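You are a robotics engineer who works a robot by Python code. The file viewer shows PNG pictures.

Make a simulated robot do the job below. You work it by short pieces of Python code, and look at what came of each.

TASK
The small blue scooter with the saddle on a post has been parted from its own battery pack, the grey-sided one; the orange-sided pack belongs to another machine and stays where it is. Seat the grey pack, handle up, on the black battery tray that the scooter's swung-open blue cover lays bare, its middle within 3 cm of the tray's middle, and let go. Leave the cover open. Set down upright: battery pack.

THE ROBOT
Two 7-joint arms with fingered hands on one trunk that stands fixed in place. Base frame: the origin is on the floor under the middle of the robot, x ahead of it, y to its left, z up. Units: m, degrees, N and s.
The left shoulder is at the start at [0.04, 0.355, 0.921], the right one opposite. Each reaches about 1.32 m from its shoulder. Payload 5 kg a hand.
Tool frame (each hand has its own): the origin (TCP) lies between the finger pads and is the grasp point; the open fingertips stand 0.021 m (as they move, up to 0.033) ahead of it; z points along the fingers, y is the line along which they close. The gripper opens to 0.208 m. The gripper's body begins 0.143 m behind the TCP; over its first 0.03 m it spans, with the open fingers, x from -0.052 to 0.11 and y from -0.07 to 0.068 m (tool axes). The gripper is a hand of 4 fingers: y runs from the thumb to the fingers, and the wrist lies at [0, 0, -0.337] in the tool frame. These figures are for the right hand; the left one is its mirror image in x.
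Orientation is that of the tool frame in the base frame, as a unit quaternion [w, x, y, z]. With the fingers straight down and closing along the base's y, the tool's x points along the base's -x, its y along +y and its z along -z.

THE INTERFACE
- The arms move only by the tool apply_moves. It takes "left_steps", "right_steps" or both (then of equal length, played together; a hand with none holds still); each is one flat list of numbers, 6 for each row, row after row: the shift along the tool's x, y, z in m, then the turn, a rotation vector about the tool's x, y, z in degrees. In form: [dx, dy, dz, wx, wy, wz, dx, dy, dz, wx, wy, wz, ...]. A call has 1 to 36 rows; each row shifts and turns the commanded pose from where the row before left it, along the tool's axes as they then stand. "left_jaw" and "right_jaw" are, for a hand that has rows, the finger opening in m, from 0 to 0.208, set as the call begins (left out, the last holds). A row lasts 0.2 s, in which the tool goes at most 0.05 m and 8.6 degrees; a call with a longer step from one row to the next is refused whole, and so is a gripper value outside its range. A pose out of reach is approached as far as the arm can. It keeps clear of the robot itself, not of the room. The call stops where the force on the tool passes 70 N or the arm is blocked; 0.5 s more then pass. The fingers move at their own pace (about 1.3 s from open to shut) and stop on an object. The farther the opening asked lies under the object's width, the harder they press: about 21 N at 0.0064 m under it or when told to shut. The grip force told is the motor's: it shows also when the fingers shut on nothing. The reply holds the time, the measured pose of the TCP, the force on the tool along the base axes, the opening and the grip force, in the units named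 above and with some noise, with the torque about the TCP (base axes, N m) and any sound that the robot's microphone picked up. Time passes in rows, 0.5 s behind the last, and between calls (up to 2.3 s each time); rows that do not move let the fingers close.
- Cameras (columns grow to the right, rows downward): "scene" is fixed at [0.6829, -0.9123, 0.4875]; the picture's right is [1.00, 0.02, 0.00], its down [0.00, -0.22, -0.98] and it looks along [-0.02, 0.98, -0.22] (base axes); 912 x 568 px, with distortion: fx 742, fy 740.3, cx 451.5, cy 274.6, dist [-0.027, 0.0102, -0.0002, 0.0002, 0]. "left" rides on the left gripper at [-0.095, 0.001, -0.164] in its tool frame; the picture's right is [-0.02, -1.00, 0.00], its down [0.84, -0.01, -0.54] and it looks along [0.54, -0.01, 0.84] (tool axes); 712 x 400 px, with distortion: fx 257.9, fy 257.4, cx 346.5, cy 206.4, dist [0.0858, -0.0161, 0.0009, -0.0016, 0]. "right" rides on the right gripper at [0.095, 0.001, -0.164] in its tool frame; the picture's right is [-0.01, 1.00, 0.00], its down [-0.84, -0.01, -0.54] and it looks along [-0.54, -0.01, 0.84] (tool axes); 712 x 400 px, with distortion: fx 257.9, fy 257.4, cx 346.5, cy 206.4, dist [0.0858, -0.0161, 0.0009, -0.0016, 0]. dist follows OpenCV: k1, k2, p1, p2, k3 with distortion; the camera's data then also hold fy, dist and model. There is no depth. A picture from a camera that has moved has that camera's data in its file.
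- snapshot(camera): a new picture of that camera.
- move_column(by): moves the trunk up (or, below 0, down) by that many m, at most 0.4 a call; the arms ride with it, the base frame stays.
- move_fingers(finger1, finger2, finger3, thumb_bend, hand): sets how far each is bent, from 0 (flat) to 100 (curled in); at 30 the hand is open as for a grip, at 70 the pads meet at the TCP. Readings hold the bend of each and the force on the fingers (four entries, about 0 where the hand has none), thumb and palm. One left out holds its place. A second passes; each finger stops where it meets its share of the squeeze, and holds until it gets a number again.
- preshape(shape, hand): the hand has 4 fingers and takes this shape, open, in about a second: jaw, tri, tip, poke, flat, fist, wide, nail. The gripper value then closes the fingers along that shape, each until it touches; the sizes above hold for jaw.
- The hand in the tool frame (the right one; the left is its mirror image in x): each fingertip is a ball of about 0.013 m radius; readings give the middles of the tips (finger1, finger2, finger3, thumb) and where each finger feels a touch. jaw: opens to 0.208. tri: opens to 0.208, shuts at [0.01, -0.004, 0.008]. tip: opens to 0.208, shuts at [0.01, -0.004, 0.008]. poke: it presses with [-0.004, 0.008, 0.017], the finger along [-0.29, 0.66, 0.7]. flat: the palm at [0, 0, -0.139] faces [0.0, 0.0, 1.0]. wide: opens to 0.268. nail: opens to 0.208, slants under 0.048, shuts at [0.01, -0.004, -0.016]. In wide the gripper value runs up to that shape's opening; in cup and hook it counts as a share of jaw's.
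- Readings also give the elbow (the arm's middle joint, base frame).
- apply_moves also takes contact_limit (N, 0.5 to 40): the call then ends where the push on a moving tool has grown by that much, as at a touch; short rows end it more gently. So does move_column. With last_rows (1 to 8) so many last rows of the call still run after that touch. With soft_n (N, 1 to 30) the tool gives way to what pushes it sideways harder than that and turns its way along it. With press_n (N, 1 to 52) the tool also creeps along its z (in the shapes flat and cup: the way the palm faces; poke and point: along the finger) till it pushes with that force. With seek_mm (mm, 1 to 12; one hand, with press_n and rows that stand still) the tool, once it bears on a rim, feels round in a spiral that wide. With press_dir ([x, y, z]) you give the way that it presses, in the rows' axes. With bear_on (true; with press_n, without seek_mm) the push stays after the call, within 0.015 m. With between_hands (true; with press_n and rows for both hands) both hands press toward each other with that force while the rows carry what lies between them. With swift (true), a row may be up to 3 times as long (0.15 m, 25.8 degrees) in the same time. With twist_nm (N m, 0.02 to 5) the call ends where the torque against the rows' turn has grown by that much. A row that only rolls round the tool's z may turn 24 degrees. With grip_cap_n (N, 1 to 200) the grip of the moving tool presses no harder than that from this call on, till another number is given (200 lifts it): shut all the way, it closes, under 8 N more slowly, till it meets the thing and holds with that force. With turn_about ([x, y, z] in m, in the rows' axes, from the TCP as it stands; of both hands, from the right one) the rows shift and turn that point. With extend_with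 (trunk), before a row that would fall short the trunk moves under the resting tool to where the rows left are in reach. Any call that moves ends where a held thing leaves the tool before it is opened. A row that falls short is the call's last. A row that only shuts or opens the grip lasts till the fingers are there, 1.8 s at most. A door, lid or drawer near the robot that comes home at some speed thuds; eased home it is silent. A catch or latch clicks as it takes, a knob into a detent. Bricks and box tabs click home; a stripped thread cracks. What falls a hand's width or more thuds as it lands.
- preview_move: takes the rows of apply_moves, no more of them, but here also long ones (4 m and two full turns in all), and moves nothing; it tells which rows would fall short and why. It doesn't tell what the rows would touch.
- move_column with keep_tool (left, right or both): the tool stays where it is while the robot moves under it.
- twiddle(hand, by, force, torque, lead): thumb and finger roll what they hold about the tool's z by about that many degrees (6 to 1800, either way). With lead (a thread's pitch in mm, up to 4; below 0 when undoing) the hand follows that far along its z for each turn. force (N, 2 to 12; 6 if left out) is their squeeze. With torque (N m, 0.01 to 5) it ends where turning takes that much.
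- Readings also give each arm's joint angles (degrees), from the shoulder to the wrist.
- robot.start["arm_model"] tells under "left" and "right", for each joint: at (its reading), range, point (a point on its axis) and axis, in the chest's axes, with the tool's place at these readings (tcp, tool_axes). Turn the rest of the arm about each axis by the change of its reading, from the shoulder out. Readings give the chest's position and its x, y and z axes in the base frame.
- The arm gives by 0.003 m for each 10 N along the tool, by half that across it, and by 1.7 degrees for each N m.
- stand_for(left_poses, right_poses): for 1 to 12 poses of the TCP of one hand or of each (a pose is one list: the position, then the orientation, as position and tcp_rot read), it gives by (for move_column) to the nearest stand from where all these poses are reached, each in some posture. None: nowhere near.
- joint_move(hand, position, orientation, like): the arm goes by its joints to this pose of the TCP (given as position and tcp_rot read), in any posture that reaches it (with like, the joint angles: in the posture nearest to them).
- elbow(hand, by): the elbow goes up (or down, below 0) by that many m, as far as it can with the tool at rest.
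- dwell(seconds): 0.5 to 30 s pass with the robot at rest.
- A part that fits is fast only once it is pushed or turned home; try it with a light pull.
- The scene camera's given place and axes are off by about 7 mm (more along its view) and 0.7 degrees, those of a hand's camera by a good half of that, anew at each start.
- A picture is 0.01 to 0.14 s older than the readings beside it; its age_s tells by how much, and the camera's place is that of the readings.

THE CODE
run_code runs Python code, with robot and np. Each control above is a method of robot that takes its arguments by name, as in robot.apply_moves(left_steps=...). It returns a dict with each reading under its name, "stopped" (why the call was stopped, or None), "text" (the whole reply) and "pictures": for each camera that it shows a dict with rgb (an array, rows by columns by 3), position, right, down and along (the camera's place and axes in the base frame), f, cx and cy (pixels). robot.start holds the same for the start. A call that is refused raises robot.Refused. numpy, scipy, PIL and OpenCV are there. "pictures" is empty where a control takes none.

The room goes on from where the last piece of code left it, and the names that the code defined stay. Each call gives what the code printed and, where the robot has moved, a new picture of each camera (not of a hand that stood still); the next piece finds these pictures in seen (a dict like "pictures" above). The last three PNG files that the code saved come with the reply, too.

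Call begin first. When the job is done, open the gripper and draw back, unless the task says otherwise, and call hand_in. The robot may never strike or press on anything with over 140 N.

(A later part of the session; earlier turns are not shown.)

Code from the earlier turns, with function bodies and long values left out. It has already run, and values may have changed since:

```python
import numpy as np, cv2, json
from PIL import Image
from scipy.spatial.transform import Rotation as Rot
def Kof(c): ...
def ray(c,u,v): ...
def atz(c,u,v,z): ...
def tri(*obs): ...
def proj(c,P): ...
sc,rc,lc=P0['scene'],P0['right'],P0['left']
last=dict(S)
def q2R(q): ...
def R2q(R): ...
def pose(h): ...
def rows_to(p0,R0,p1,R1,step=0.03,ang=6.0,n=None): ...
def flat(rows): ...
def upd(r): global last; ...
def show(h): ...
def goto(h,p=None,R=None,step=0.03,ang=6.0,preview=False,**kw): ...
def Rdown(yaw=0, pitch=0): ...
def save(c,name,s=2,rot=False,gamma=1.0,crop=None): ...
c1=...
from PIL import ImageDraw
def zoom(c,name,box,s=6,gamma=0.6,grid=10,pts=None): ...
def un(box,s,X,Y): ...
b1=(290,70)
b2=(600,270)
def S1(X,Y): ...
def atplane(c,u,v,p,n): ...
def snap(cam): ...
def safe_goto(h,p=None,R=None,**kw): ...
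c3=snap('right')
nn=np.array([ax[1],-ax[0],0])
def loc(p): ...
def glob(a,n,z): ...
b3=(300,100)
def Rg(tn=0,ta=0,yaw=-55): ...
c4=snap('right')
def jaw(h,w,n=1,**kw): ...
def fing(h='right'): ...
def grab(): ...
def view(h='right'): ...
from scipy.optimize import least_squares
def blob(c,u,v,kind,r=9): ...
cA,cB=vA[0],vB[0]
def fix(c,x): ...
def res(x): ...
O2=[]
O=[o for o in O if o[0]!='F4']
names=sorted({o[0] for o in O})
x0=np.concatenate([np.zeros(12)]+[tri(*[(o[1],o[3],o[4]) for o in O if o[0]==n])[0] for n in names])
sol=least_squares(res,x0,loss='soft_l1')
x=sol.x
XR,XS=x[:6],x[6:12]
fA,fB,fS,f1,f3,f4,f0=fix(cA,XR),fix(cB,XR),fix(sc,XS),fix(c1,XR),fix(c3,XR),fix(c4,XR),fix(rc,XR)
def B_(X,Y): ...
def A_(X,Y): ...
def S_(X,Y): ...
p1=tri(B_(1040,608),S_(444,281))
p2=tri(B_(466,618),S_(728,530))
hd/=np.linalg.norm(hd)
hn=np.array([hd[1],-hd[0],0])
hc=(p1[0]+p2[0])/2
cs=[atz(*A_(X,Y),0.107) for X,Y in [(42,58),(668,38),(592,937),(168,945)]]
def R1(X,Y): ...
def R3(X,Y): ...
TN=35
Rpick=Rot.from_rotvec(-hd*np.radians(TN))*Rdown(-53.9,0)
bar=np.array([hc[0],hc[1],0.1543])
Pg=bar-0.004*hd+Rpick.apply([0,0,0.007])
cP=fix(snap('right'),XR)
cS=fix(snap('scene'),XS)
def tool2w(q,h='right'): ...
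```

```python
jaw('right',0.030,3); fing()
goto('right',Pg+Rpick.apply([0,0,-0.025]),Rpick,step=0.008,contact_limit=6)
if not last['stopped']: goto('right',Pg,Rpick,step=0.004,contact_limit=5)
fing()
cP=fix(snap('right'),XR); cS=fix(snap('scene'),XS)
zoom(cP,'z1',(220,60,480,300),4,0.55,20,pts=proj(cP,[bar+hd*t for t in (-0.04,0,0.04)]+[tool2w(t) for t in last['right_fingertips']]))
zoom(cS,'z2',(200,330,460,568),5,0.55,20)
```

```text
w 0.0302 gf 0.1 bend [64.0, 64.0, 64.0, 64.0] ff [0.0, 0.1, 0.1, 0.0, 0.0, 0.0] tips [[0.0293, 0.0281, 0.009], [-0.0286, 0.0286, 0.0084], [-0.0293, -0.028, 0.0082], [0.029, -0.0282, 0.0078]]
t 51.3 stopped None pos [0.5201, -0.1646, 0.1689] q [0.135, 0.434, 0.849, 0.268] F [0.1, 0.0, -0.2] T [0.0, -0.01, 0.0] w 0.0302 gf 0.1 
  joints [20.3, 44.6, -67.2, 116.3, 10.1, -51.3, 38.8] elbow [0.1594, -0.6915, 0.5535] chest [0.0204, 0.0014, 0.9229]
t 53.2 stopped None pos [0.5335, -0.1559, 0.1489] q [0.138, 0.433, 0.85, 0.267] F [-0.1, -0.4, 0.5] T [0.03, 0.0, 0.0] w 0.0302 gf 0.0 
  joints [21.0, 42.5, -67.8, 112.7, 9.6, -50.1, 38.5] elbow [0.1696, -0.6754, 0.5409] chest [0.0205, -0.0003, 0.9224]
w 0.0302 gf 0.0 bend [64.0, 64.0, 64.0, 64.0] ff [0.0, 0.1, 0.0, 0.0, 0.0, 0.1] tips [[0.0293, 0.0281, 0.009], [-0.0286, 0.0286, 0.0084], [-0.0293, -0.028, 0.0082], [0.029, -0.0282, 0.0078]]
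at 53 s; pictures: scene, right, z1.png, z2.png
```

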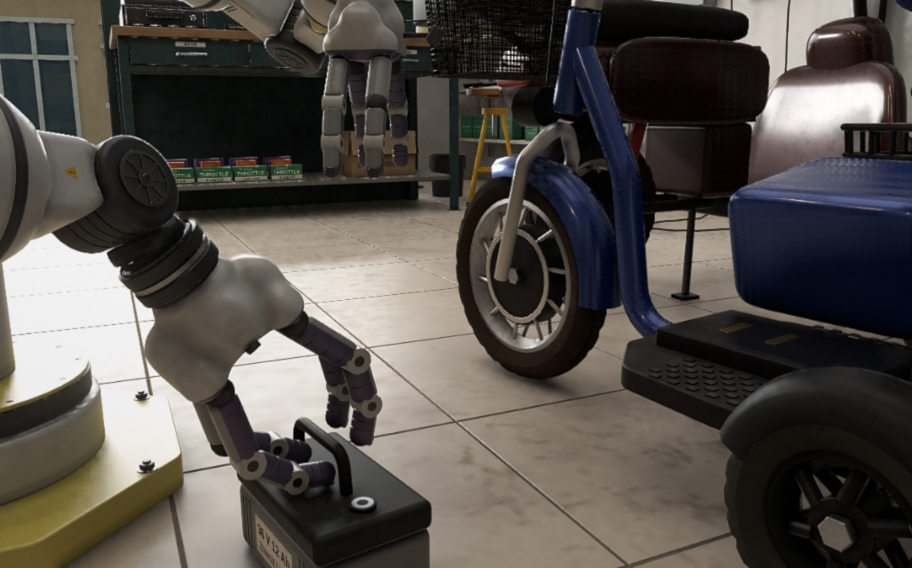

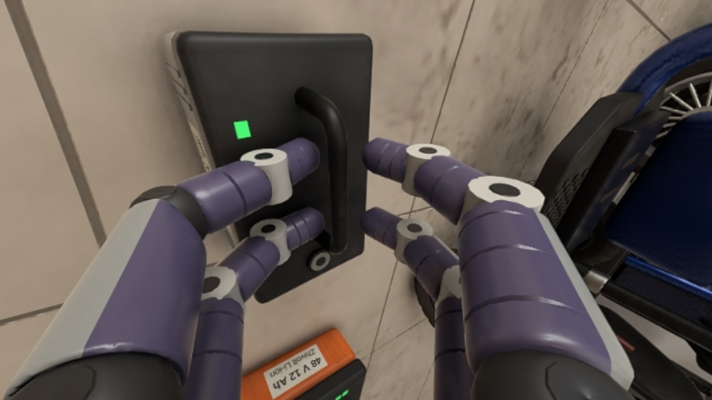

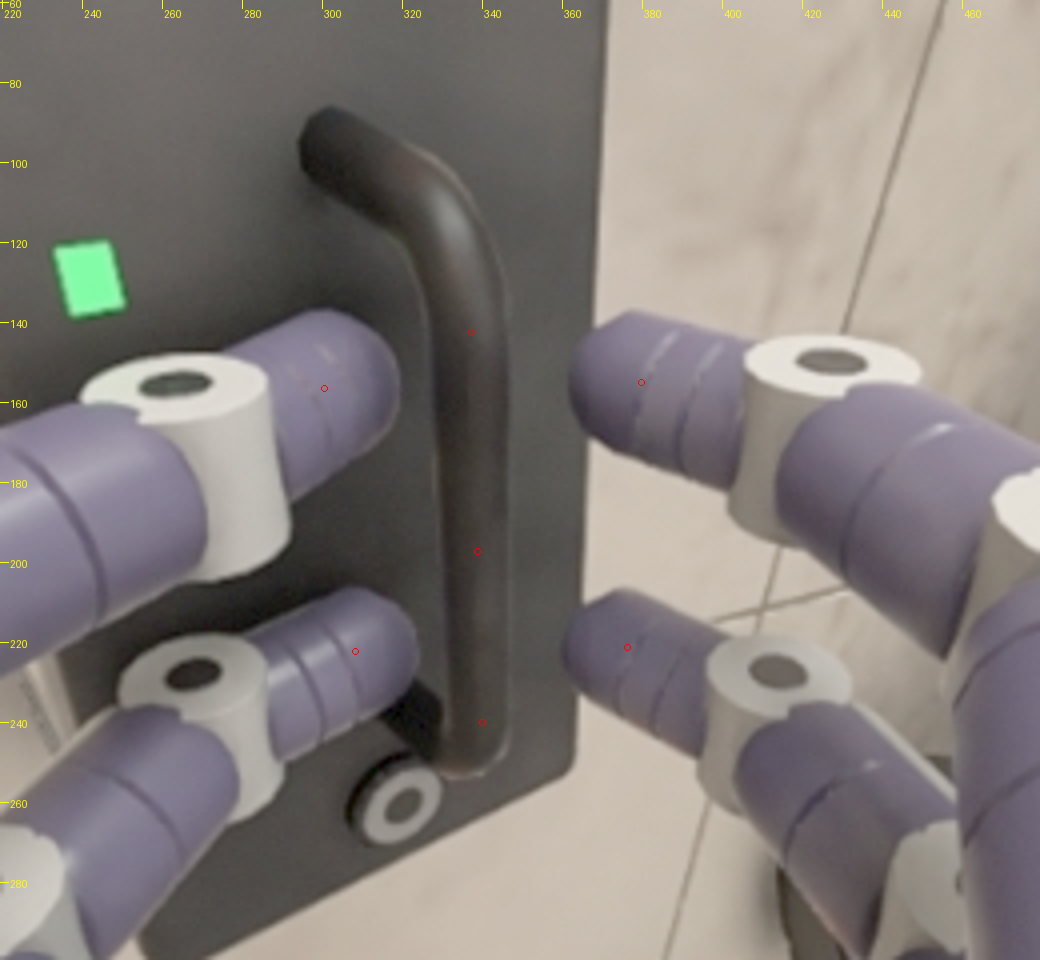

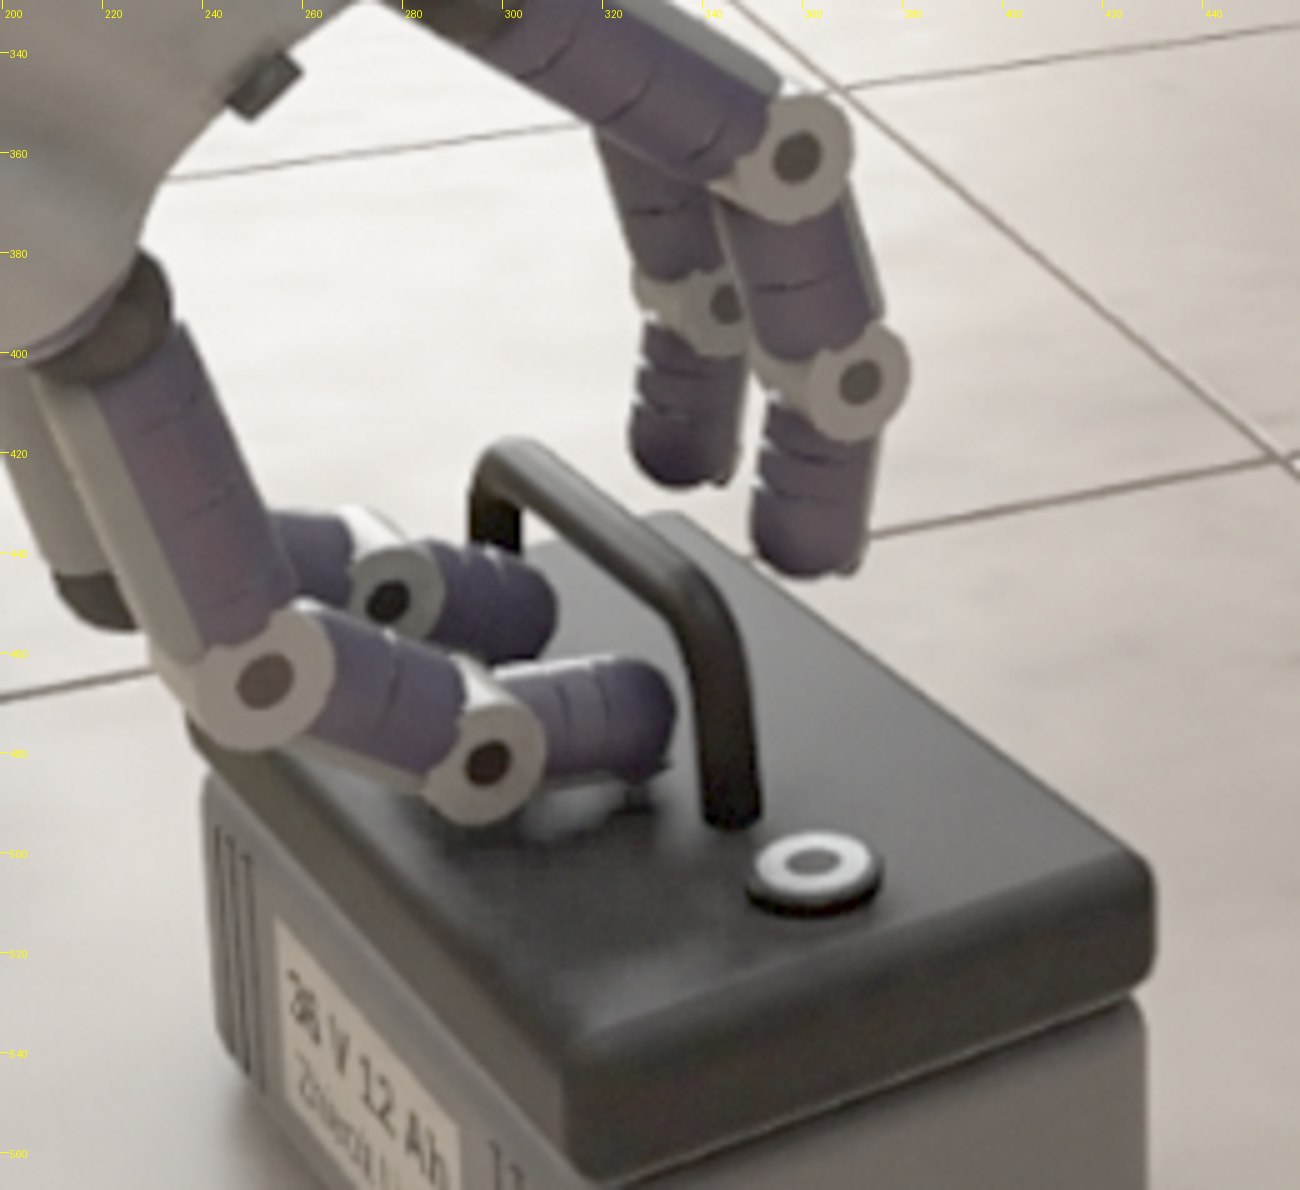

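```python
r=jaw('right',0.0,5); show('right'); fing(); print(r['text'])
cS0=fix(snap('scene'),XS)
for i in range(3):
    p,R=pose('right')
    d=R.inv().apply([0,0,0.003])
    upd(robot.apply_moves(right_steps=flat([list(d)+[0,0,0]]*2+[[0]*6]*2))); show('right'); fing()
    if last['stopped']: break
cP=fix(snap('right'),XR); cS=fix(snap('scene'),XS)
zoom(cS0,'z0',(200,330,460,568),5,0.55,20)
zoom(cP,'z1',(220,60,480,300),4,0.55,20)
zoom(cS,'z2',(200,330,460,568),5,0.55,20)
```

```text
t 55.6 stopped None pos [0.5334, -0.157, 0.1435] q [0.14, 0.431, 0.851, 0.267] F [0.3, -0.3, -7.2] T [-0.13, -0.26, 0.04] w 0.0 gf 21.0 
  joints [20.7, 42.3, -67.9, 112.3, 8.9, -49.9, 38.5] elbow [0.1667, -0.6744, 0.5408] chest [0.0208, -0.0004, 0.9223]
w 0.0 gf 21.0 bend [72.0, 72.0, 71.0, 70.0] ff [0.0, 0.0, 0.0, 0.0, 0.1, 0.0] tips [[0.0289, 0.0049, 0.0049], [-0.0289, 0.0066, 0.006], [-0.0295, -0.0096, 0.0083], [0.0289, -0.0115, 0.0084]]
time: 55.6
left_position: [0.5411, 0.2403, 0.4317]
left_tcp_rot: [0.0, 0.036, 0.999, 0.0]
left_force: [-0.6, 0.7, 0.1]
left_mean force: [-0.06, 0.01, -0.09]
left_ft_torque: [0.0, -0.02, -0.01]
left_gripper_width: 0.2079
left_gripper_force: 0.1
left_shape: jaw
left_bend: [30.0, 30.0, 30.0, 30.0]
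left_finger forces: [0.0, 0.0, 0.0, 0.0, 0.0, 0.0]
left_fingertips: [[-0.0294, 0.1168, 0.0087], [0.0288, 0.117, 0.0087], [0.0286, -0.117, 0.0082], [-0.0292, -0.1163, 0.0075]]
left_joint angles: [52.3, 40.2, -60.5, 122.7, 62.9, -105.5, 156.3]
left_elbow: [0.3581, 0.6592, 0.6562]
right_position: [0.5334, -0.157, 0.1435]
right_tcp_rot: [0.14, 0.431, 0.851, 0.267]
right_force: [0.3, -0.3, -7.2]
right_mean force: [0.43, 0.33, -2.27]
right_ft_torque: [-0.13, -0.26, 0.04]
right_gripper_width: 0.0
right_gripper_force: 21.0
right_shape: jaw
right_bend: [72.0, 72.0, 71.0, 70.0]
right_finger forces: [0.0, 0.0, 0.0, 0.0, 0.1, 0.0]
right_fingertips: [[0.0289, 0.0049, 0.0049], [-0.0289, 0.0066, 0.006], [-0.0295, -0.0096, 0.0083], [0.0289, -0.0115, 0.0084]]
right_joint angles: [20.7, 42.3, -67.9, 112.3, 8.9, -49.9, 38.5]
right_elbow: [0.1667, -0.6744, 0.5408]
right joints allow a turn about the tool's z of: [220.0, -280.0]
trunk travel left (down, up): [-0.3, 0.321]
chest position: [0.0208, -0.0004, 0.9223]
chest axes: [[0.9968, -0.0001, -0.0802], [0.0001, 1.0, 0.0001], [0.0802, -0.0001, 0.9968]]
t 56.6 stopped None pos [0.5355, -0.155, 0.1479] q [0.14, 0.433, 0.849, 0.268] F [-0.6, 0.4, -14.9] T [0.07, -0.18, -0.01] w 0.0 gf 21.5 
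  joints [20.8, 42.5, -67.7, 112.8, 9.1, -50.0, 38.5] elbow [0.1637, -0.6758, 0.5404] chest [0.021, -0.0004, 0.9223]
w 0.0 gf 21.5 bend [72.0, 72.0, 71.0, 70.0] ff [0.0, 0.0, 0.0, 0.1, 0.0, 0.0] tips [[0.0289, 0.0049, 0.0049], [-0.0289, 0.0066, 0.006], [-0.0289, -0.0108, 0.0084], [0.0285, -0.0116, 0.0085]]
t 57.4 stopped None pos [0.5338, -0.1563, 0.154] q [0.136, 0.434, 0.849, 0.27] F [-0.2, -0.2, -23.4] T [0.19, -0.06, 0.02] w 0.0 gf 21.4 
  joints [20.9, 42.8, -67.5, 113.4, 9.8, -50.2, 38.4] elbow [0.1641, -0.6771, 0.5426] chest [0.0206, -0.0007, 0.9227]
w 0.0 gf 21.4 bend [72.0, 72.0, 70.0, 70.0] ff [0.1, 0.0, 0.0, 0.0, 0.0, 0.1] tips [[0.0289, 0.0049, 0.0049], [-0.0291, 0.0054, 0.0061], [-0.0289, -0.0108, 0.0084], [0.0285, -0.0116, 0.0085]]
t 58.4 stopped None pos [0.5348, -0.1562, 0.1651] q [0.138, 0.433, 0.849, 0.269] F [-0.2, -0.3, -24.2] T [0.18, -0.12, -0.02] w 0.0 gf 20.8 
  joints [21.5, 43.4, -67.7, 115.1, 10.0, -51.6, 38.7] elbow [0.168, -0.6792, 0.5471] chest [0.0225, 0.001, 0.9213]
w 0.0 gf 20.8 bend [72.0, 72.0, 70.0, 70.0] ff [0.0, 0.0, 0.0, 0.0, 0.1, 0.0] tips [[0.0289, 0.0049, 0.0049], [-0.0291, 0.0054, 0.0061], [-0.0289, -0.0108, 0.0084], [0.0285, -0.0116, 0.0085]]
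at 58 s; pictures: scene, right, z0.png, z1.png, z2.png
```

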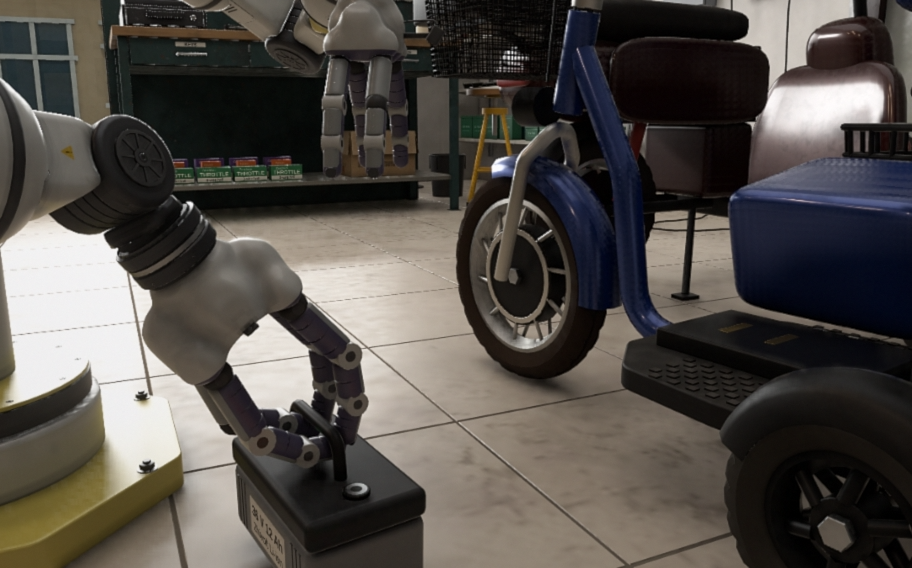

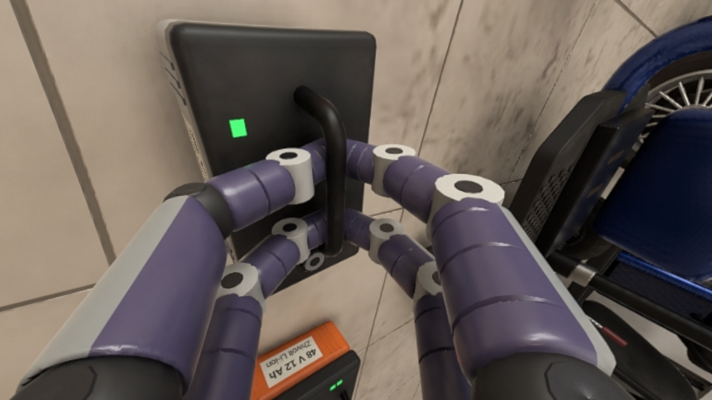

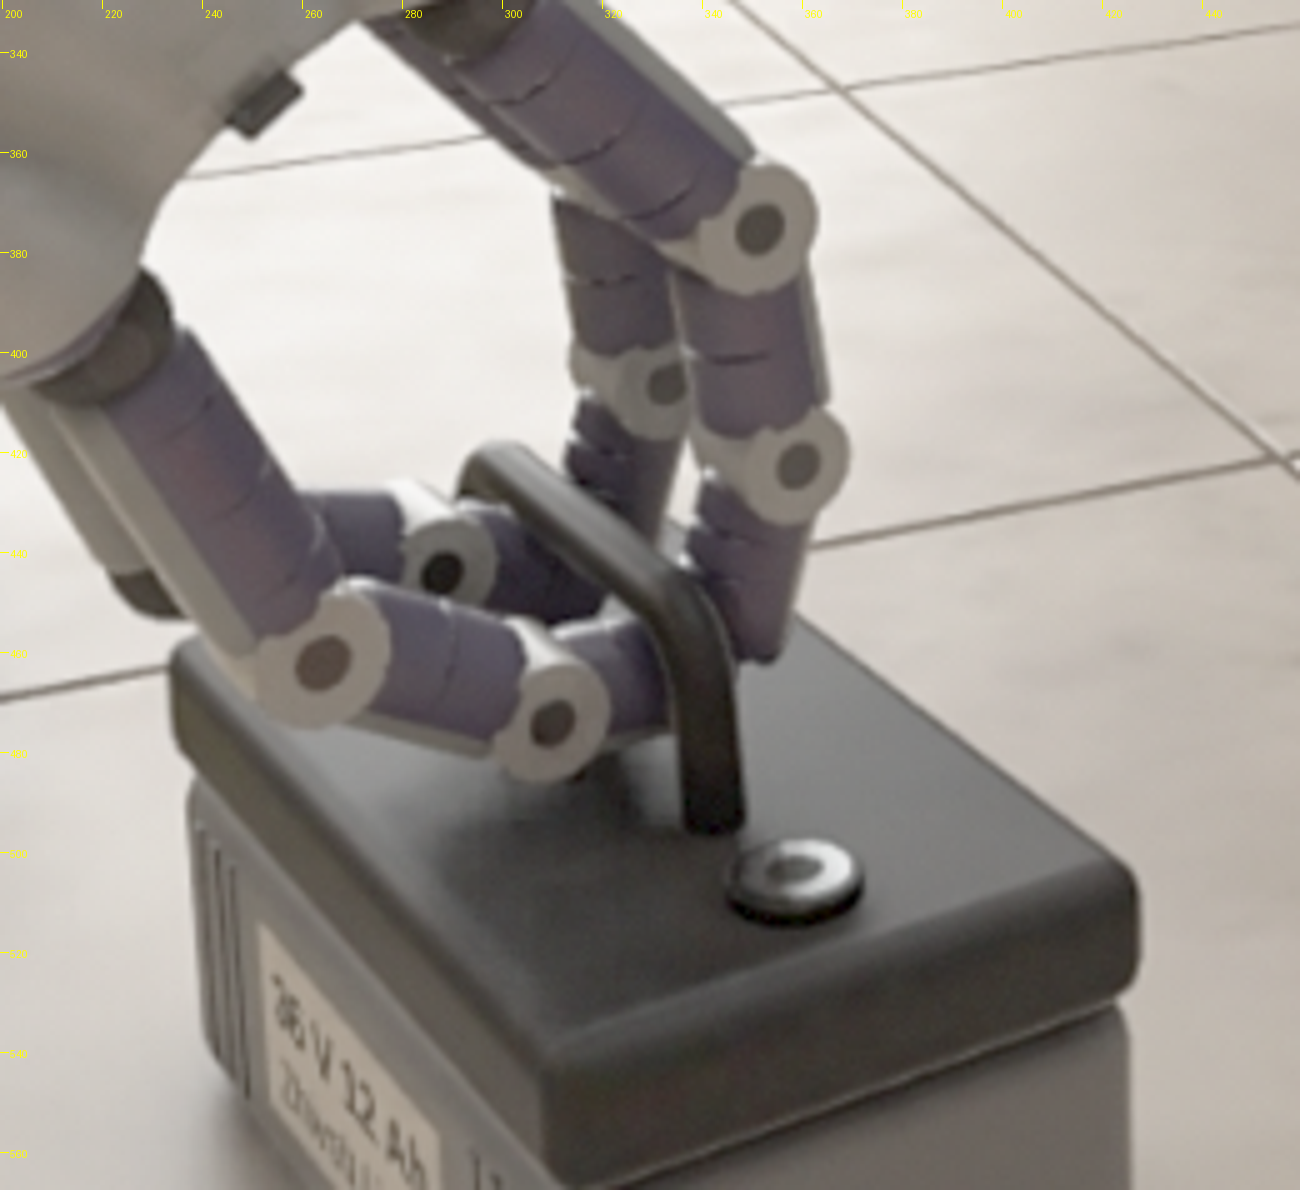

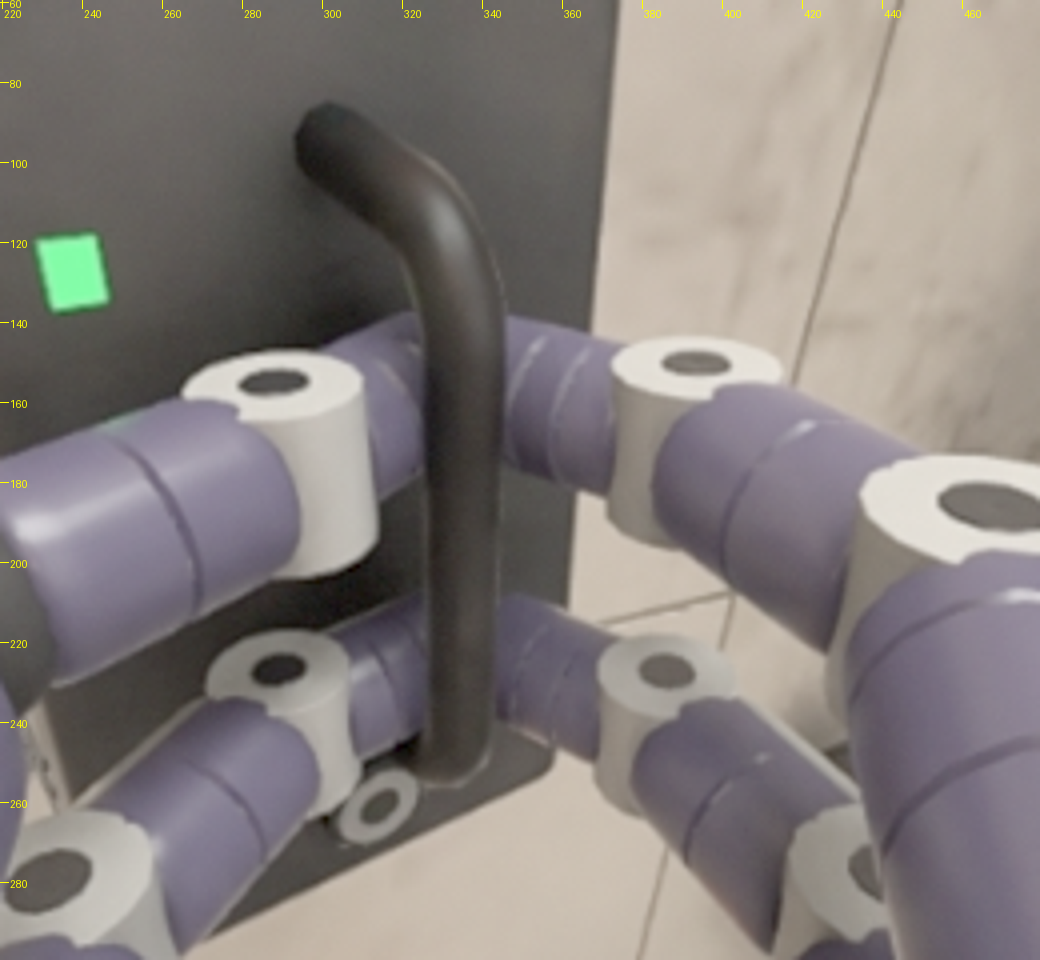

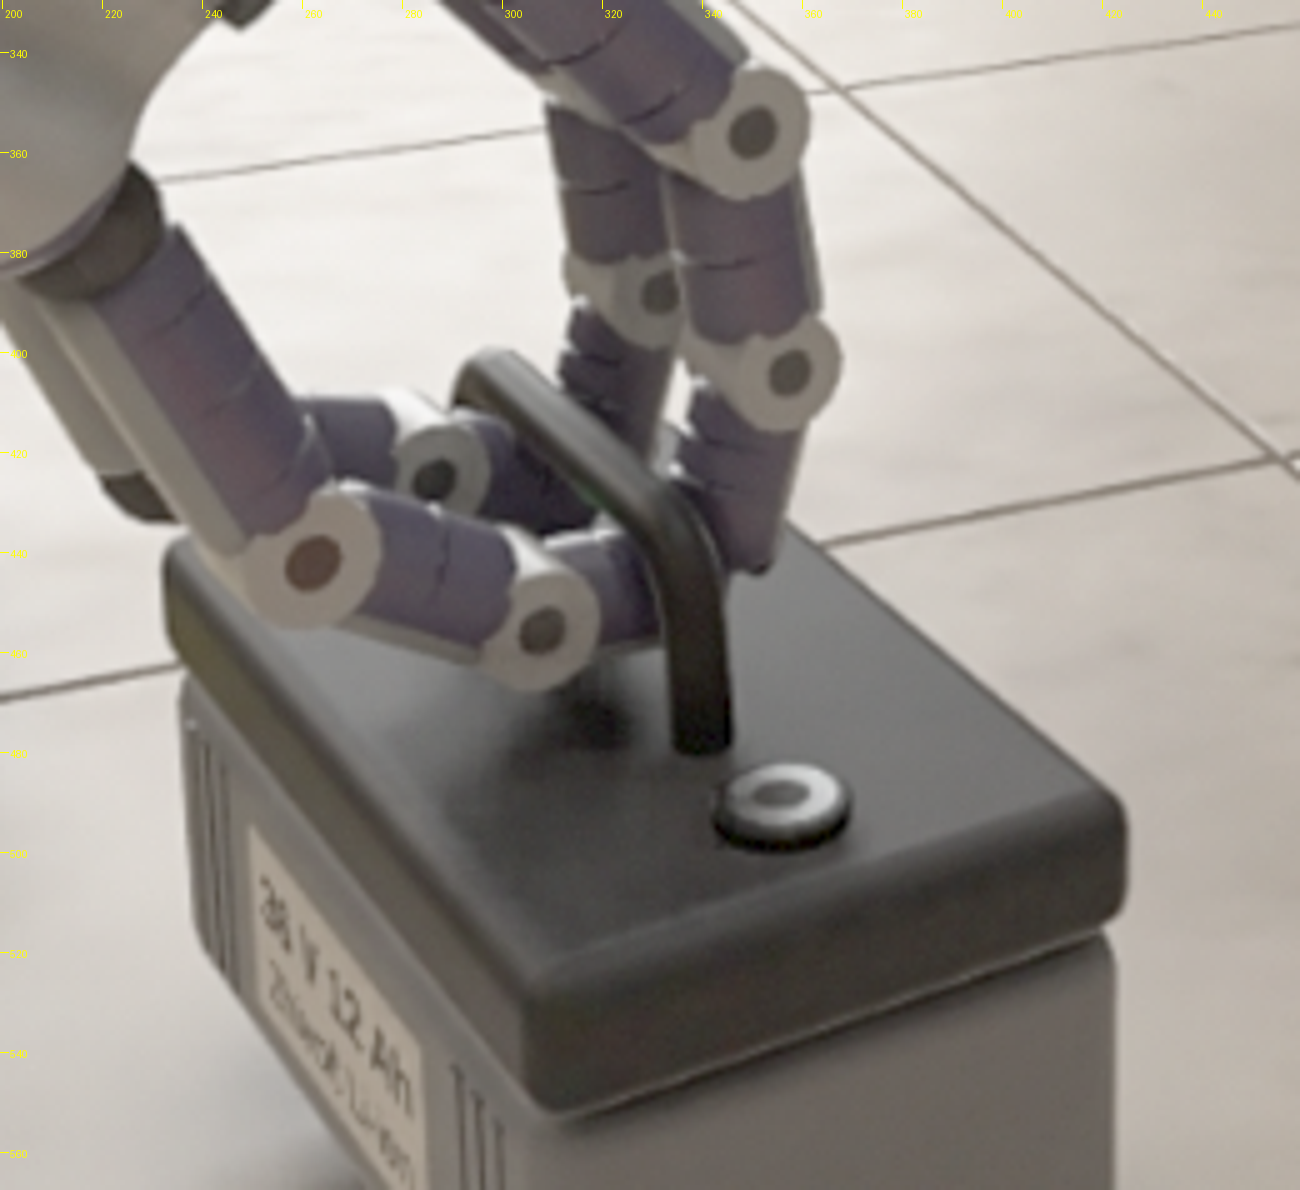

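```python
def smooth(h,p1,R1=None,vmax=0.016,amax=3.0,preview=False,**kw):
    p0,R0=pose(h); p1=np.array(p1,float); R1=R0 if R1 is None else R1
    rv=(R0.inv()*R1).as_rotvec(degrees=True)
    n=int(min(36,max(4,np.ceil(1.57*max(np.linalg.norm(p1-p0)/vmax,np.linalg.norm(rv)/amax)))))
    s=(1-np.cos(np.pi*np.arange(n+1)/n))/2; rows=[];R=R0
    for ds in np.diff(s):
        rows.append(list(R.inv().apply((p1-p0)*ds))+list(rv*ds)); R=R*Rot.from_rotvec(rv*ds,degrees=True)
    pv=robot.preview_move(**{h+'_steps':flat(rows)})['text']
    if preview or not pv.startswith('every row is in reach'):
        print('PREVIEW ONLY:',pv); return None
    r=upd(robot.apply_moves(**{h+'_steps':flat(rows)},**kw)); show(h); print('  loc',loc(pose(h)[0])); return r
upd(robot.dwell(seconds=4)); show('right'); fing()
Rpl=Rg(35,0,-54.8)
smooth('right',glob(0.14,-0.57,0.19),Rpl,vmax=0.008); fing()
r=smooth('right',glob(0.10,-0.42,0.19),Rpl); fing()
if r and not r['stopped']:
    r=upd(robot.move_column(by=-0.15,keep_tool='right')); show('right'); fing(); show('left'); print(last['trunk travel left (down, up)'],last['chest axes'])
```

```text
t 62.4 stopped None pos [0.5338, -0.1573, 0.1652] q [0.138, 0.433, 0.849, 0.269] F [-0.1, -0.5, -24.0] T [0.25, -0.13, -0.01] w 0.0 gf 21.4 
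  joints [21.4, 43.5, -67.7, 115.2, 10.0, -51.7, 38.8] elbow [0.1668, -0.6825, 0.5466] chest [0.0224, 0.001, 0.9213]
w 0.0 gf 21.4 bend [72.0, 72.0, 70.0, 70.0] ff [0.0, 0.1, 23.8, 0.0, 0.0, 0.0] tips [[0.0289, 0.0049, 0.0049], [-0.0291, 0.0054, 0.0061], [-0.0289, -0.0108, 0.0084], [0.0285, -0.0116, 0.0085]]
t 64.4 stopped None pos [0.5558, -0.1686, 0.1907] q [0.139, 0.437, 0.848, 0.265] F [0.7, 0.6, -23.1] T [0.23, -0.12, 0.01] w 0.0 gf 20.9 
  joints [23.9, 44.7, -66.5, 116.4, 14.2, -53.2, 37.4] elbow [0.182, -0.69, 0.5619] chest [0.0224, 0.0011, 0.9213]
  loc [ 0.1423 -0.5696  0.1907]
w 0.0 gf 20.9 bend [72.0, 72.0, 70.0, 70.0] ff [0.0, 0.1, 0.0, 0.0, 0.0, 0.0] tips [[0.0289, 0.0049, 0.0049], [-0.0291, 0.0054, 0.0061], [-0.0286, -0.0111, 0.0091], [0.0285, -0.0116, 0.0085]]
t 68.3 stopped None pos [0.7029, -0.1198, 0.1901] q [0.139, 0.438, 0.848, 0.265] F [-0.3, -0.3, -23.3] T [0.26, -0.04, 0.01] w 0.0 gf 21.1 
  joints [35.5, 34.0, -66.7, 99.7, 25.1, -52.0, 29.4] elbow [0.2801, -0.6127, 0.5439] chest [0.0216, 0.0012, 0.9218]
  loc [ 0.0979 -0.4211  0.1901]
w 0.0 gf 21.1 bend [72.0, 72.0, 70.0, 70.0] ff [0.0, 0.0, 23.7, 0.1, 0.1, 0.0] tips [[0.0289, 0.0049, 0.0049], [-0.0291, 0.0054, 0.0061], [-0.0292, -0.0117, 0.0085], [0.0285, -0.0116, 0.0085]]
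t 71.3 stopped None pos [0.7022, -0.1186, 0.1894] q [0.142, 0.44, 0.846, 0.265] F [-0.5, 0.9, -24.4] T [0.24, -0.13, -0.03] w 0.0 gf 20.9 
  joints [46.4, 38.0, -61.3, 118.0, 28.5, -68.2, 32.7] elbow [0.3215, -0.6435, 0.4285] chest [0.0593, 0.0003, 0.7756]
w 0.0 gf 20.9 bend [72.0, 72.0, 70.0, 70.0] ff [0.0, 0.1, 23.4, 0.0, 0.0, 0.0] tips [[0.0289, 0.0049, 0.0049], [-0.0287, 0.0049, 0.005], [-0.0292, -0.0117, 0.0085], [0.0285, -0.0116, 0.0085]]
t 71.3 stopped None pos [0.5411, 0.2397, 0.279] q [-0.002, 0.036, 0.999, 0.002] F [-0.2, 0.0, -1.1] T [-0.01, 0.04, -0.02] w 0.2079 gf 0.0 
  joints [49.4, 35.8, -48.9, 127.6, 56.3, -115.2, 154.1] elbow [0.3512, 0.6309, 0.4379] chest [0.0593, 0.0003, 0.7756]
[-0.15, 0.471] [[0.9723, 0.0, -0.2338], [0.0, 1.0, 0.0002], [0.2338, -0.0002, 0.9723]]
at 71 s; pictures: scene, right, left
```

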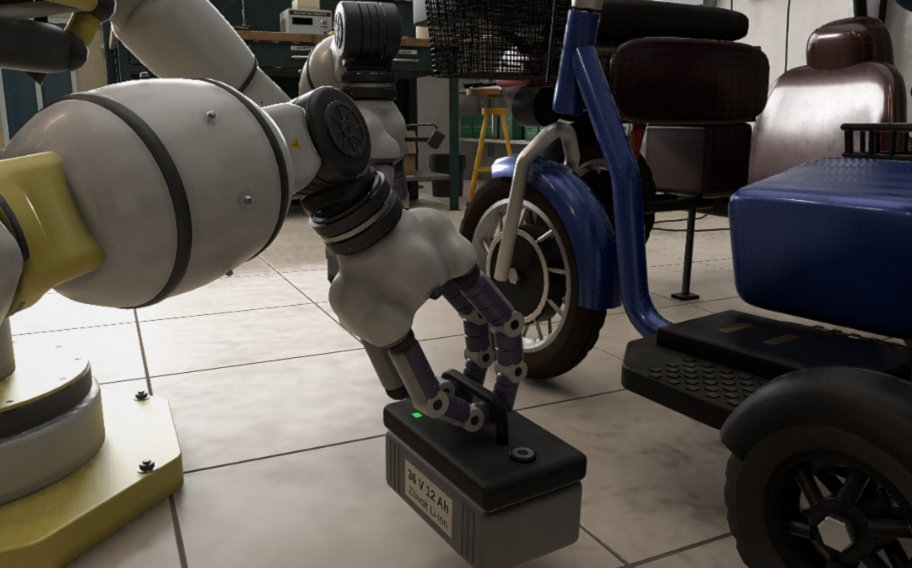

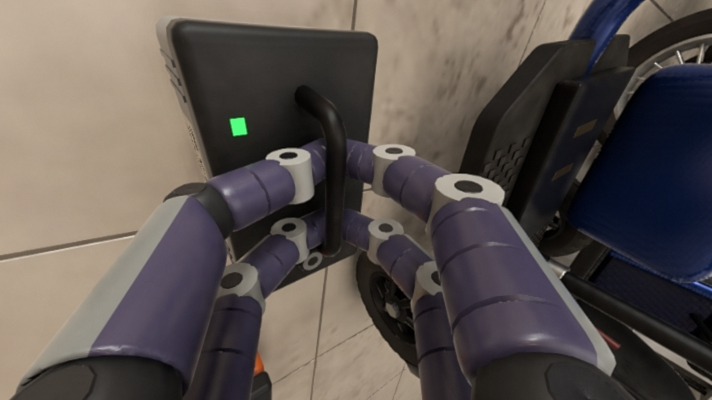

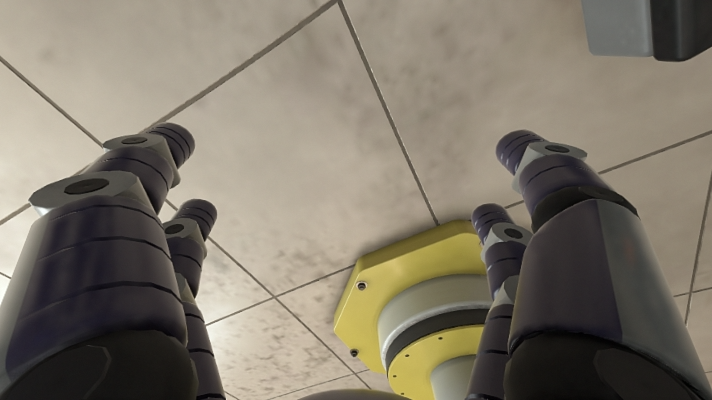

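```python
safe_goto('left',[0.52,0.27,0.27],Rdown(-100,0),ang=8)
safe_goto('left',[0.52,0.27,0.27],Rdown(-200,0),ang=8)
safe_goto('left',[0.60,0.24,0.36],Rdown(-200,-45))
show('right'); fing()
```

```text
every row is in reach
left fingertips at the last pose, as now bent (base frame): [[0.629, 0.221, 0.263], [0.639, 0.278, 0.262], [0.409, 0.319, 0.262], [0.399, 0.261, 0.262]]
t 74.0 stopped None pos [0.5193, 0.2698, 0.2697] q [0.002, 0.77, 0.638, 0.0] F [-0.1, 0.4, 0.0] T [-0.01, 0.03, -0.03] w 0.2079 gf 0.1 
  joints [69.8, 49.8, -74.6, 131.1, 66.5, -95.2, 66.4] elbow [0.3817, 0.7167, 0.5791] chest [0.0599, 0.0006, 0.7714]
every row is in reach
left fingertips at the last pose, as now bent (base frame): [[0.454, 0.169, 0.262], [0.509, 0.15, 0.262], [0.586, 0.371, 0.262], [0.531, 0.39, 0.262]]
t 77.0 stopped None pos [0.5202, 0.2694, 0.2697] q [0.001, 0.986, -0.169, 0.002] F [0.1, 0.4, -0.2] T [0.01, -0.03, 0.0] w 0.2079 gf 0.0 
  joints [78.7, 50.7, -84.4, 131.0, 68.7, -89.6, -30.0] elbow [0.3983, 0.729, 0.6223] chest [0.0607, -0.0013, 0.7718]
left hand would fall short: row 6, 7, 8 (row 6: joint 4 at its end (1 is at the shoulder); short by 0.015 m and 6.0 degrees; the last pose is in reach with the trunk moved by 0.05 m; with extend_with the robot looks for a place from which the rows are in reach)
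left fingertips at the last pose, as now bent (base frame): [[0.546, 0.135, 0.334], [0.585, 0.121, 0.375], [0.665, 0.341, 0.375], [0.626, 0.355, 0.334]]
NOT MOVED
t 77.0 stopped None pos [0.7022, -0.1185, 0.1893] q [0.141, 0.44, 0.846, 0.266] F [-0.5, -0.3, -23.5] T [0.2, -0.09, 0.0] w 0.0 gf 21.4 
  joints [46.6, 38.0, -61.2, 118.3, 28.5, -68.5, 32.7] elbow [0.3225, -0.6415, 0.423] chest [0.0607, -0.0013, 0.7718]
w 0.0 gf 21.4 bend [72.0, 72.0, 70.0, 70.0] ff [0.0, 0.1, 23.0, 0.0, 0.0, 0.0] tips [[0.0289, 0.0049, 0.0049], [-0.0287, 0.0049, 0.005], [-0.0292, -0.0117, 0.0085], [0.0285, -0.0116, 0.0085]]
at 77 s; pictures: scene, left
```

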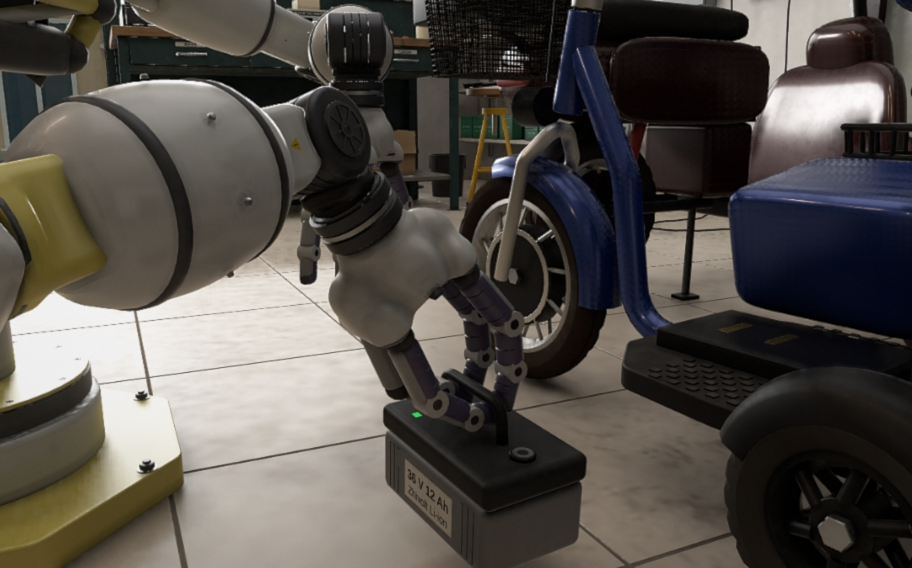

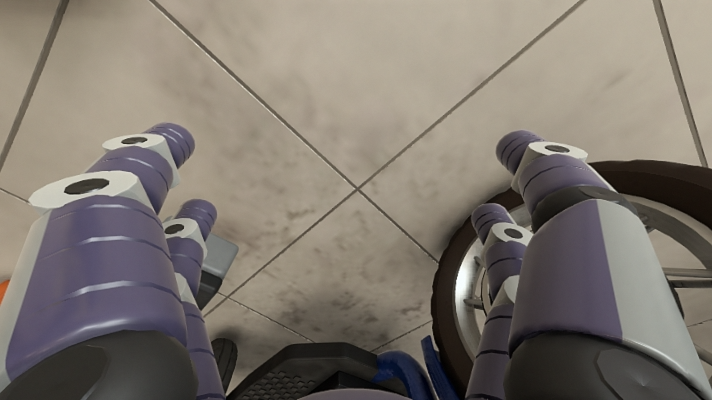

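```python
safe_goto('left',[0.60,0.25,0.33],Rdown(-200,-15))
r=upd(robot.move_column(by=-0.149,keep_tool='right')); show('right'); fing(); show('left'); print(last['trunk travel left (down, up)'],last['chest axes'])
# preview of the whole way
def path_rows(h,wps,step=0.045):
    p,R=pose(h);rows=[]
    for q,Rq in wps:
        rows+=rows_to(p,R,np.array(q),Rq,step,6); p,R=np.array(q),Rq
    return rows
wps=[(glob(0.08,-0.42,0.385),Rpl),(glob(0.07,-0.13,0.385),Rpl),(glob(0.01,-0.10,0.37),Rpl),(glob(0.01,-0.004,0.365),Rpl),(glob(0.01,-0.004,0.335),Rpl)]
rows=path_rows('right',wps); print(len(rows)); print(robot.preview_move(right_steps=flat(rows))['text'])
```

```text
every row is in reach
left fingertips at the last pose, as now bent (base frame): [[0.536, 0.149, 0.315], [0.588, 0.13, 0.33], [0.668, 0.35, 0.33], [0.615, 0.369, 0.315]]
t 78.2 stopped None pos [0.6, 0.2508, 0.3305] q [0.019, 0.977, -0.171, 0.124] F [-0.9, 0.1, -0.8] T [0.0, 0.0, 0.03] w 0.2079 gf 0.0 
  joints [81.8, 52.0, -81.3, 132.9, 61.8, -85.5, -30.2] elbow [0.4009, 0.7346, 0.644] chest [0.0608, -0.0013, 0.7716]
t 81.3 stopped None pos [0.7038, -0.1192, 0.1935] q [0.144, 0.44, 0.845, 0.268] F [0.1, 0.3, -19.2] T [0.23, 0.03, 0.03] w 0.0 gf 20.5 
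  joints [63.4, 37.3, -52.2, 134.4, 35.1, -87.2, 35.5] elbow [0.3999, -0.6409, 0.2818] chest [0.1173, -0.0004, 0.6245]
w 0.0 gf 20.5 bend [72.0, 73.0, 70.0, 70.0] ff [0.0, 0.0, 22.2, 0.0, 0.0, 0.1] tips [[0.0289, 0.0049, 0.0049], [-0.0287, 0.0049, 0.005], [-0.0296, -0.0127, 0.0089], [0.0298, -0.0115, 0.0079]]
t 81.3 stopped None pos [0.602, 0.2501, 0.184] q [0.024, 0.977, -0.171, 0.128] F [-0.3, -0.4, 2.2] T [0.04, 0.01, 0.01] w 0.2079 gf 0.1 
  joints [76.0, 50.1, -61.2, 140.3, 56.0, -98.0, -32.1] elbow [0.4079, 0.7232, 0.3933] chest [0.1173, -0.0004, 0.6245]
[-0.001, 0.62] [[0.8842, 0.0001, -0.4672], [0.0001, 1.0, 0.0002], [0.4672, -0.0002, 0.8842]]
18
every row is in reach
right fingertips at the last pose, as now bent (base frame): [[1.083, 0.077, 0.328], [1.116, 0.029, 0.327], [1.107, 0.022, 0.314], [1.073, 0.07, 0.316]]
at 81 s; pictures: scene, right, left
```

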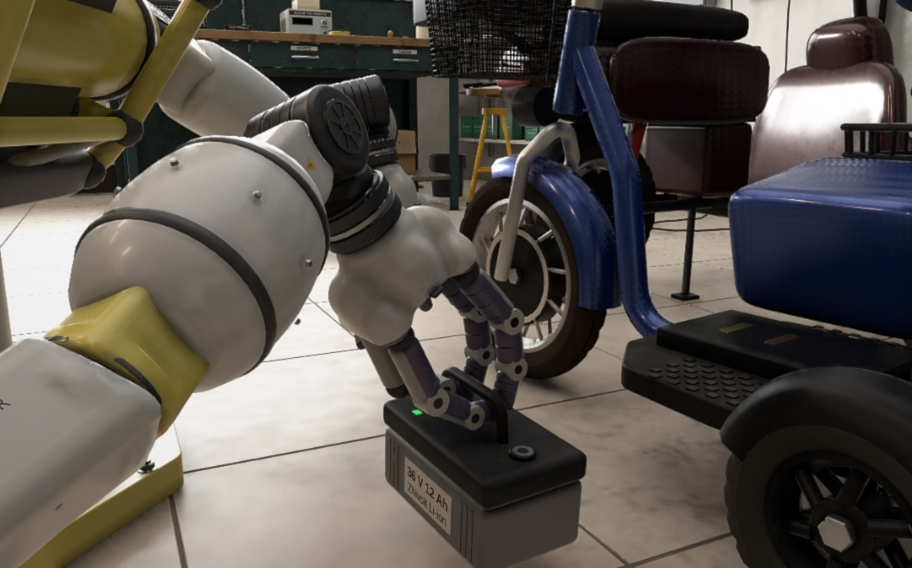

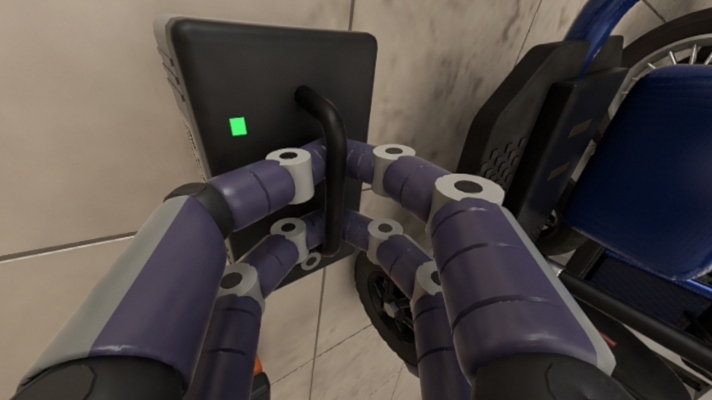

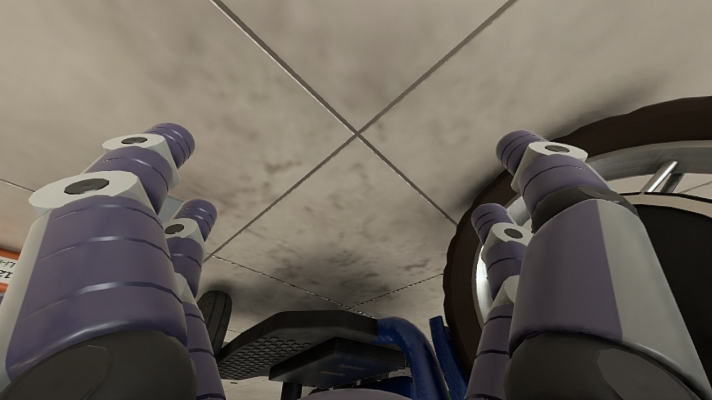

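```python
# pack model in its own frame (u along hd, w along hn, z up; origin = middle of its bottom), from the floor measurements
PC0=np.array([0.5351,-0.1664,0.0]); Rp0=Rot.from_matrix(np.array([-hn*-1,hd,[0,0,1]]).T)
def to_pack(p): return Rp0.inv().apply(np.array(p)-PC0)
M_led=to_pack([0.4641,-0.1453,0.1117]); M_key=to_pack([0.5826,-0.2321,0.1165]); M_bar=to_pack(bar); print(M_led,M_key,M_bar)
def box_pts(P,R):
    return [P+R.apply([sx*0.064,sy*0.109,z]) for z in (0,0.111) for sx,sy in ((1,1),(1,-1),(-1,-1),(-1,1))]
def draw_box(c,name,P,R,box,s,gamma=0.55,extra=None):
    zoom(c,name,box,s,gamma,20); im=Image.open(name+'.png'); d=ImageDraw.Draw(im)
    def poly(pts,col):
        uv=proj(c,pts); d.line([((u-box[0]+.5)*s,(v-box[1]+.5)*s) for u,v in uv],fill=col)
    b=box_pts(P,R)
    poly(b[:4]+[b[0]],(255,0,0)); poly(b[4:]+[b[4]],(255,0,0))
    for i in range(4): poly([b[i],b[i+4]],(255,0,0))
    poly([glob(a,n,0.2) for a,n in ((.14,.085),(.14,-.085),(-.14,-.085),(-.14,.085),(.14,.085))],(0,255,255))
    im.save(name+'.png')
upd(robot.dwell(seconds=1)); show('right')
cP=fix(snap('right'),XR); cS=fix(snap('scene'),XS)
led=tri((cP,)+blob(cP,238,126,'g',14),(cS,)+blob(cS,417,412,'g',10)); key=tri((cP,)+blob(cP,310,261,'w',9),(cS,522,452))
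print(led,key,loc(led[0]),loc(key[0]),loc(pose('right')[0]))
smooth('right',glob(0.085,-0.40,0.385),Rpl); fing()
if not last['stopped']: smooth('right',glob(0.07,-0.17,0.385),Rpl); fing()
```

```text
[-0.0449  0.0589  0.1117] [-0.0004 -0.0811  0.1165] [-0.0004  0.0137  0.1543]
t 82.3 stopped None pos [0.7029, -0.1185, 0.1909] q [0.141, 0.441, 0.846, 0.266] F [-1.3, 0.4, -23.4] T [0.2, -0.15, 0.01] w 0.0 gf 21.4 
  joints [63.4, 37.1, -52.4, 134.1, 35.2, -87.5, 35.5] elbow [0.3999, -0.6409, 0.2818] chest [0.1175, -0.0004, 0.6246]
(array([ 0.6293, -0.1063,  0.1574]), [0.0004, 0.0004]) (array([ 0.7396, -0.1981,  0.1517]), [0.0037, 0.0037]) [ 0.1512 -0.4736  0.1574] [ 0.0127 -0.4359  0.1517] [ 0.099  -0.4203  0.1909]
t 87.2 stopped None pos [0.7272, -0.1186, 0.385] q [0.138, 0.437, 0.848, 0.266] F [-0.5, -1.3, -23.3] T [0.22, -0.1, -0.01] w 0.0 gf 21.2 
  joints [83.4, 32.9, -45.2, 133.9, 56.1, -101.6, 40.3] elbow [0.5169, -0.6102, 0.388] chest [0.1175, -0.0004, 0.6246]
  loc [ 0.085  -0.4005  0.385 ]
w 0.0 gf 21.2 bend [72.0, 73.0, 70.0, 70.0] ff [0.0, 0.0, 23.4, 0.0, 0.0, 0.1] tips [[0.0289, 0.0049, 0.0049], [-0.0287, 0.0049, 0.005], [-0.0296, -0.0127, 0.0089], [0.0298, -0.0115, 0.0079]]
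t 92.2 stopped None pos [0.9244, 0.0016, 0.3849] q [0.141, 0.44, 0.845, 0.268] F [0.6, 0.7, -23.6] T [0.11, -0.01, -0.02] w 0.0 gf 21.1 
  joints [92.5, 17.2, -51.7, 101.8, 49.3, -92.2, 28.9] elbow [0.5961, -0.483, 0.419] chest [0.1199, -0.0006, 0.6231]
  loc [ 0.0703 -0.17    0.3849]
w 0.0 gf 21.1 bend [72.0, 73.0, 70.0, 70.0] ff [0.0, 0.0, 0.0, 0.1, 0.0, 0.0] tips [[0.0289, 0.0049, 0.0049], [-0.0288, 0.0026, 0.005], [-0.0296, -0.0127, 0.0089], [0.0298, -0.0115, 0.0079]]
at 92 s; pictures: scene, right, left
```

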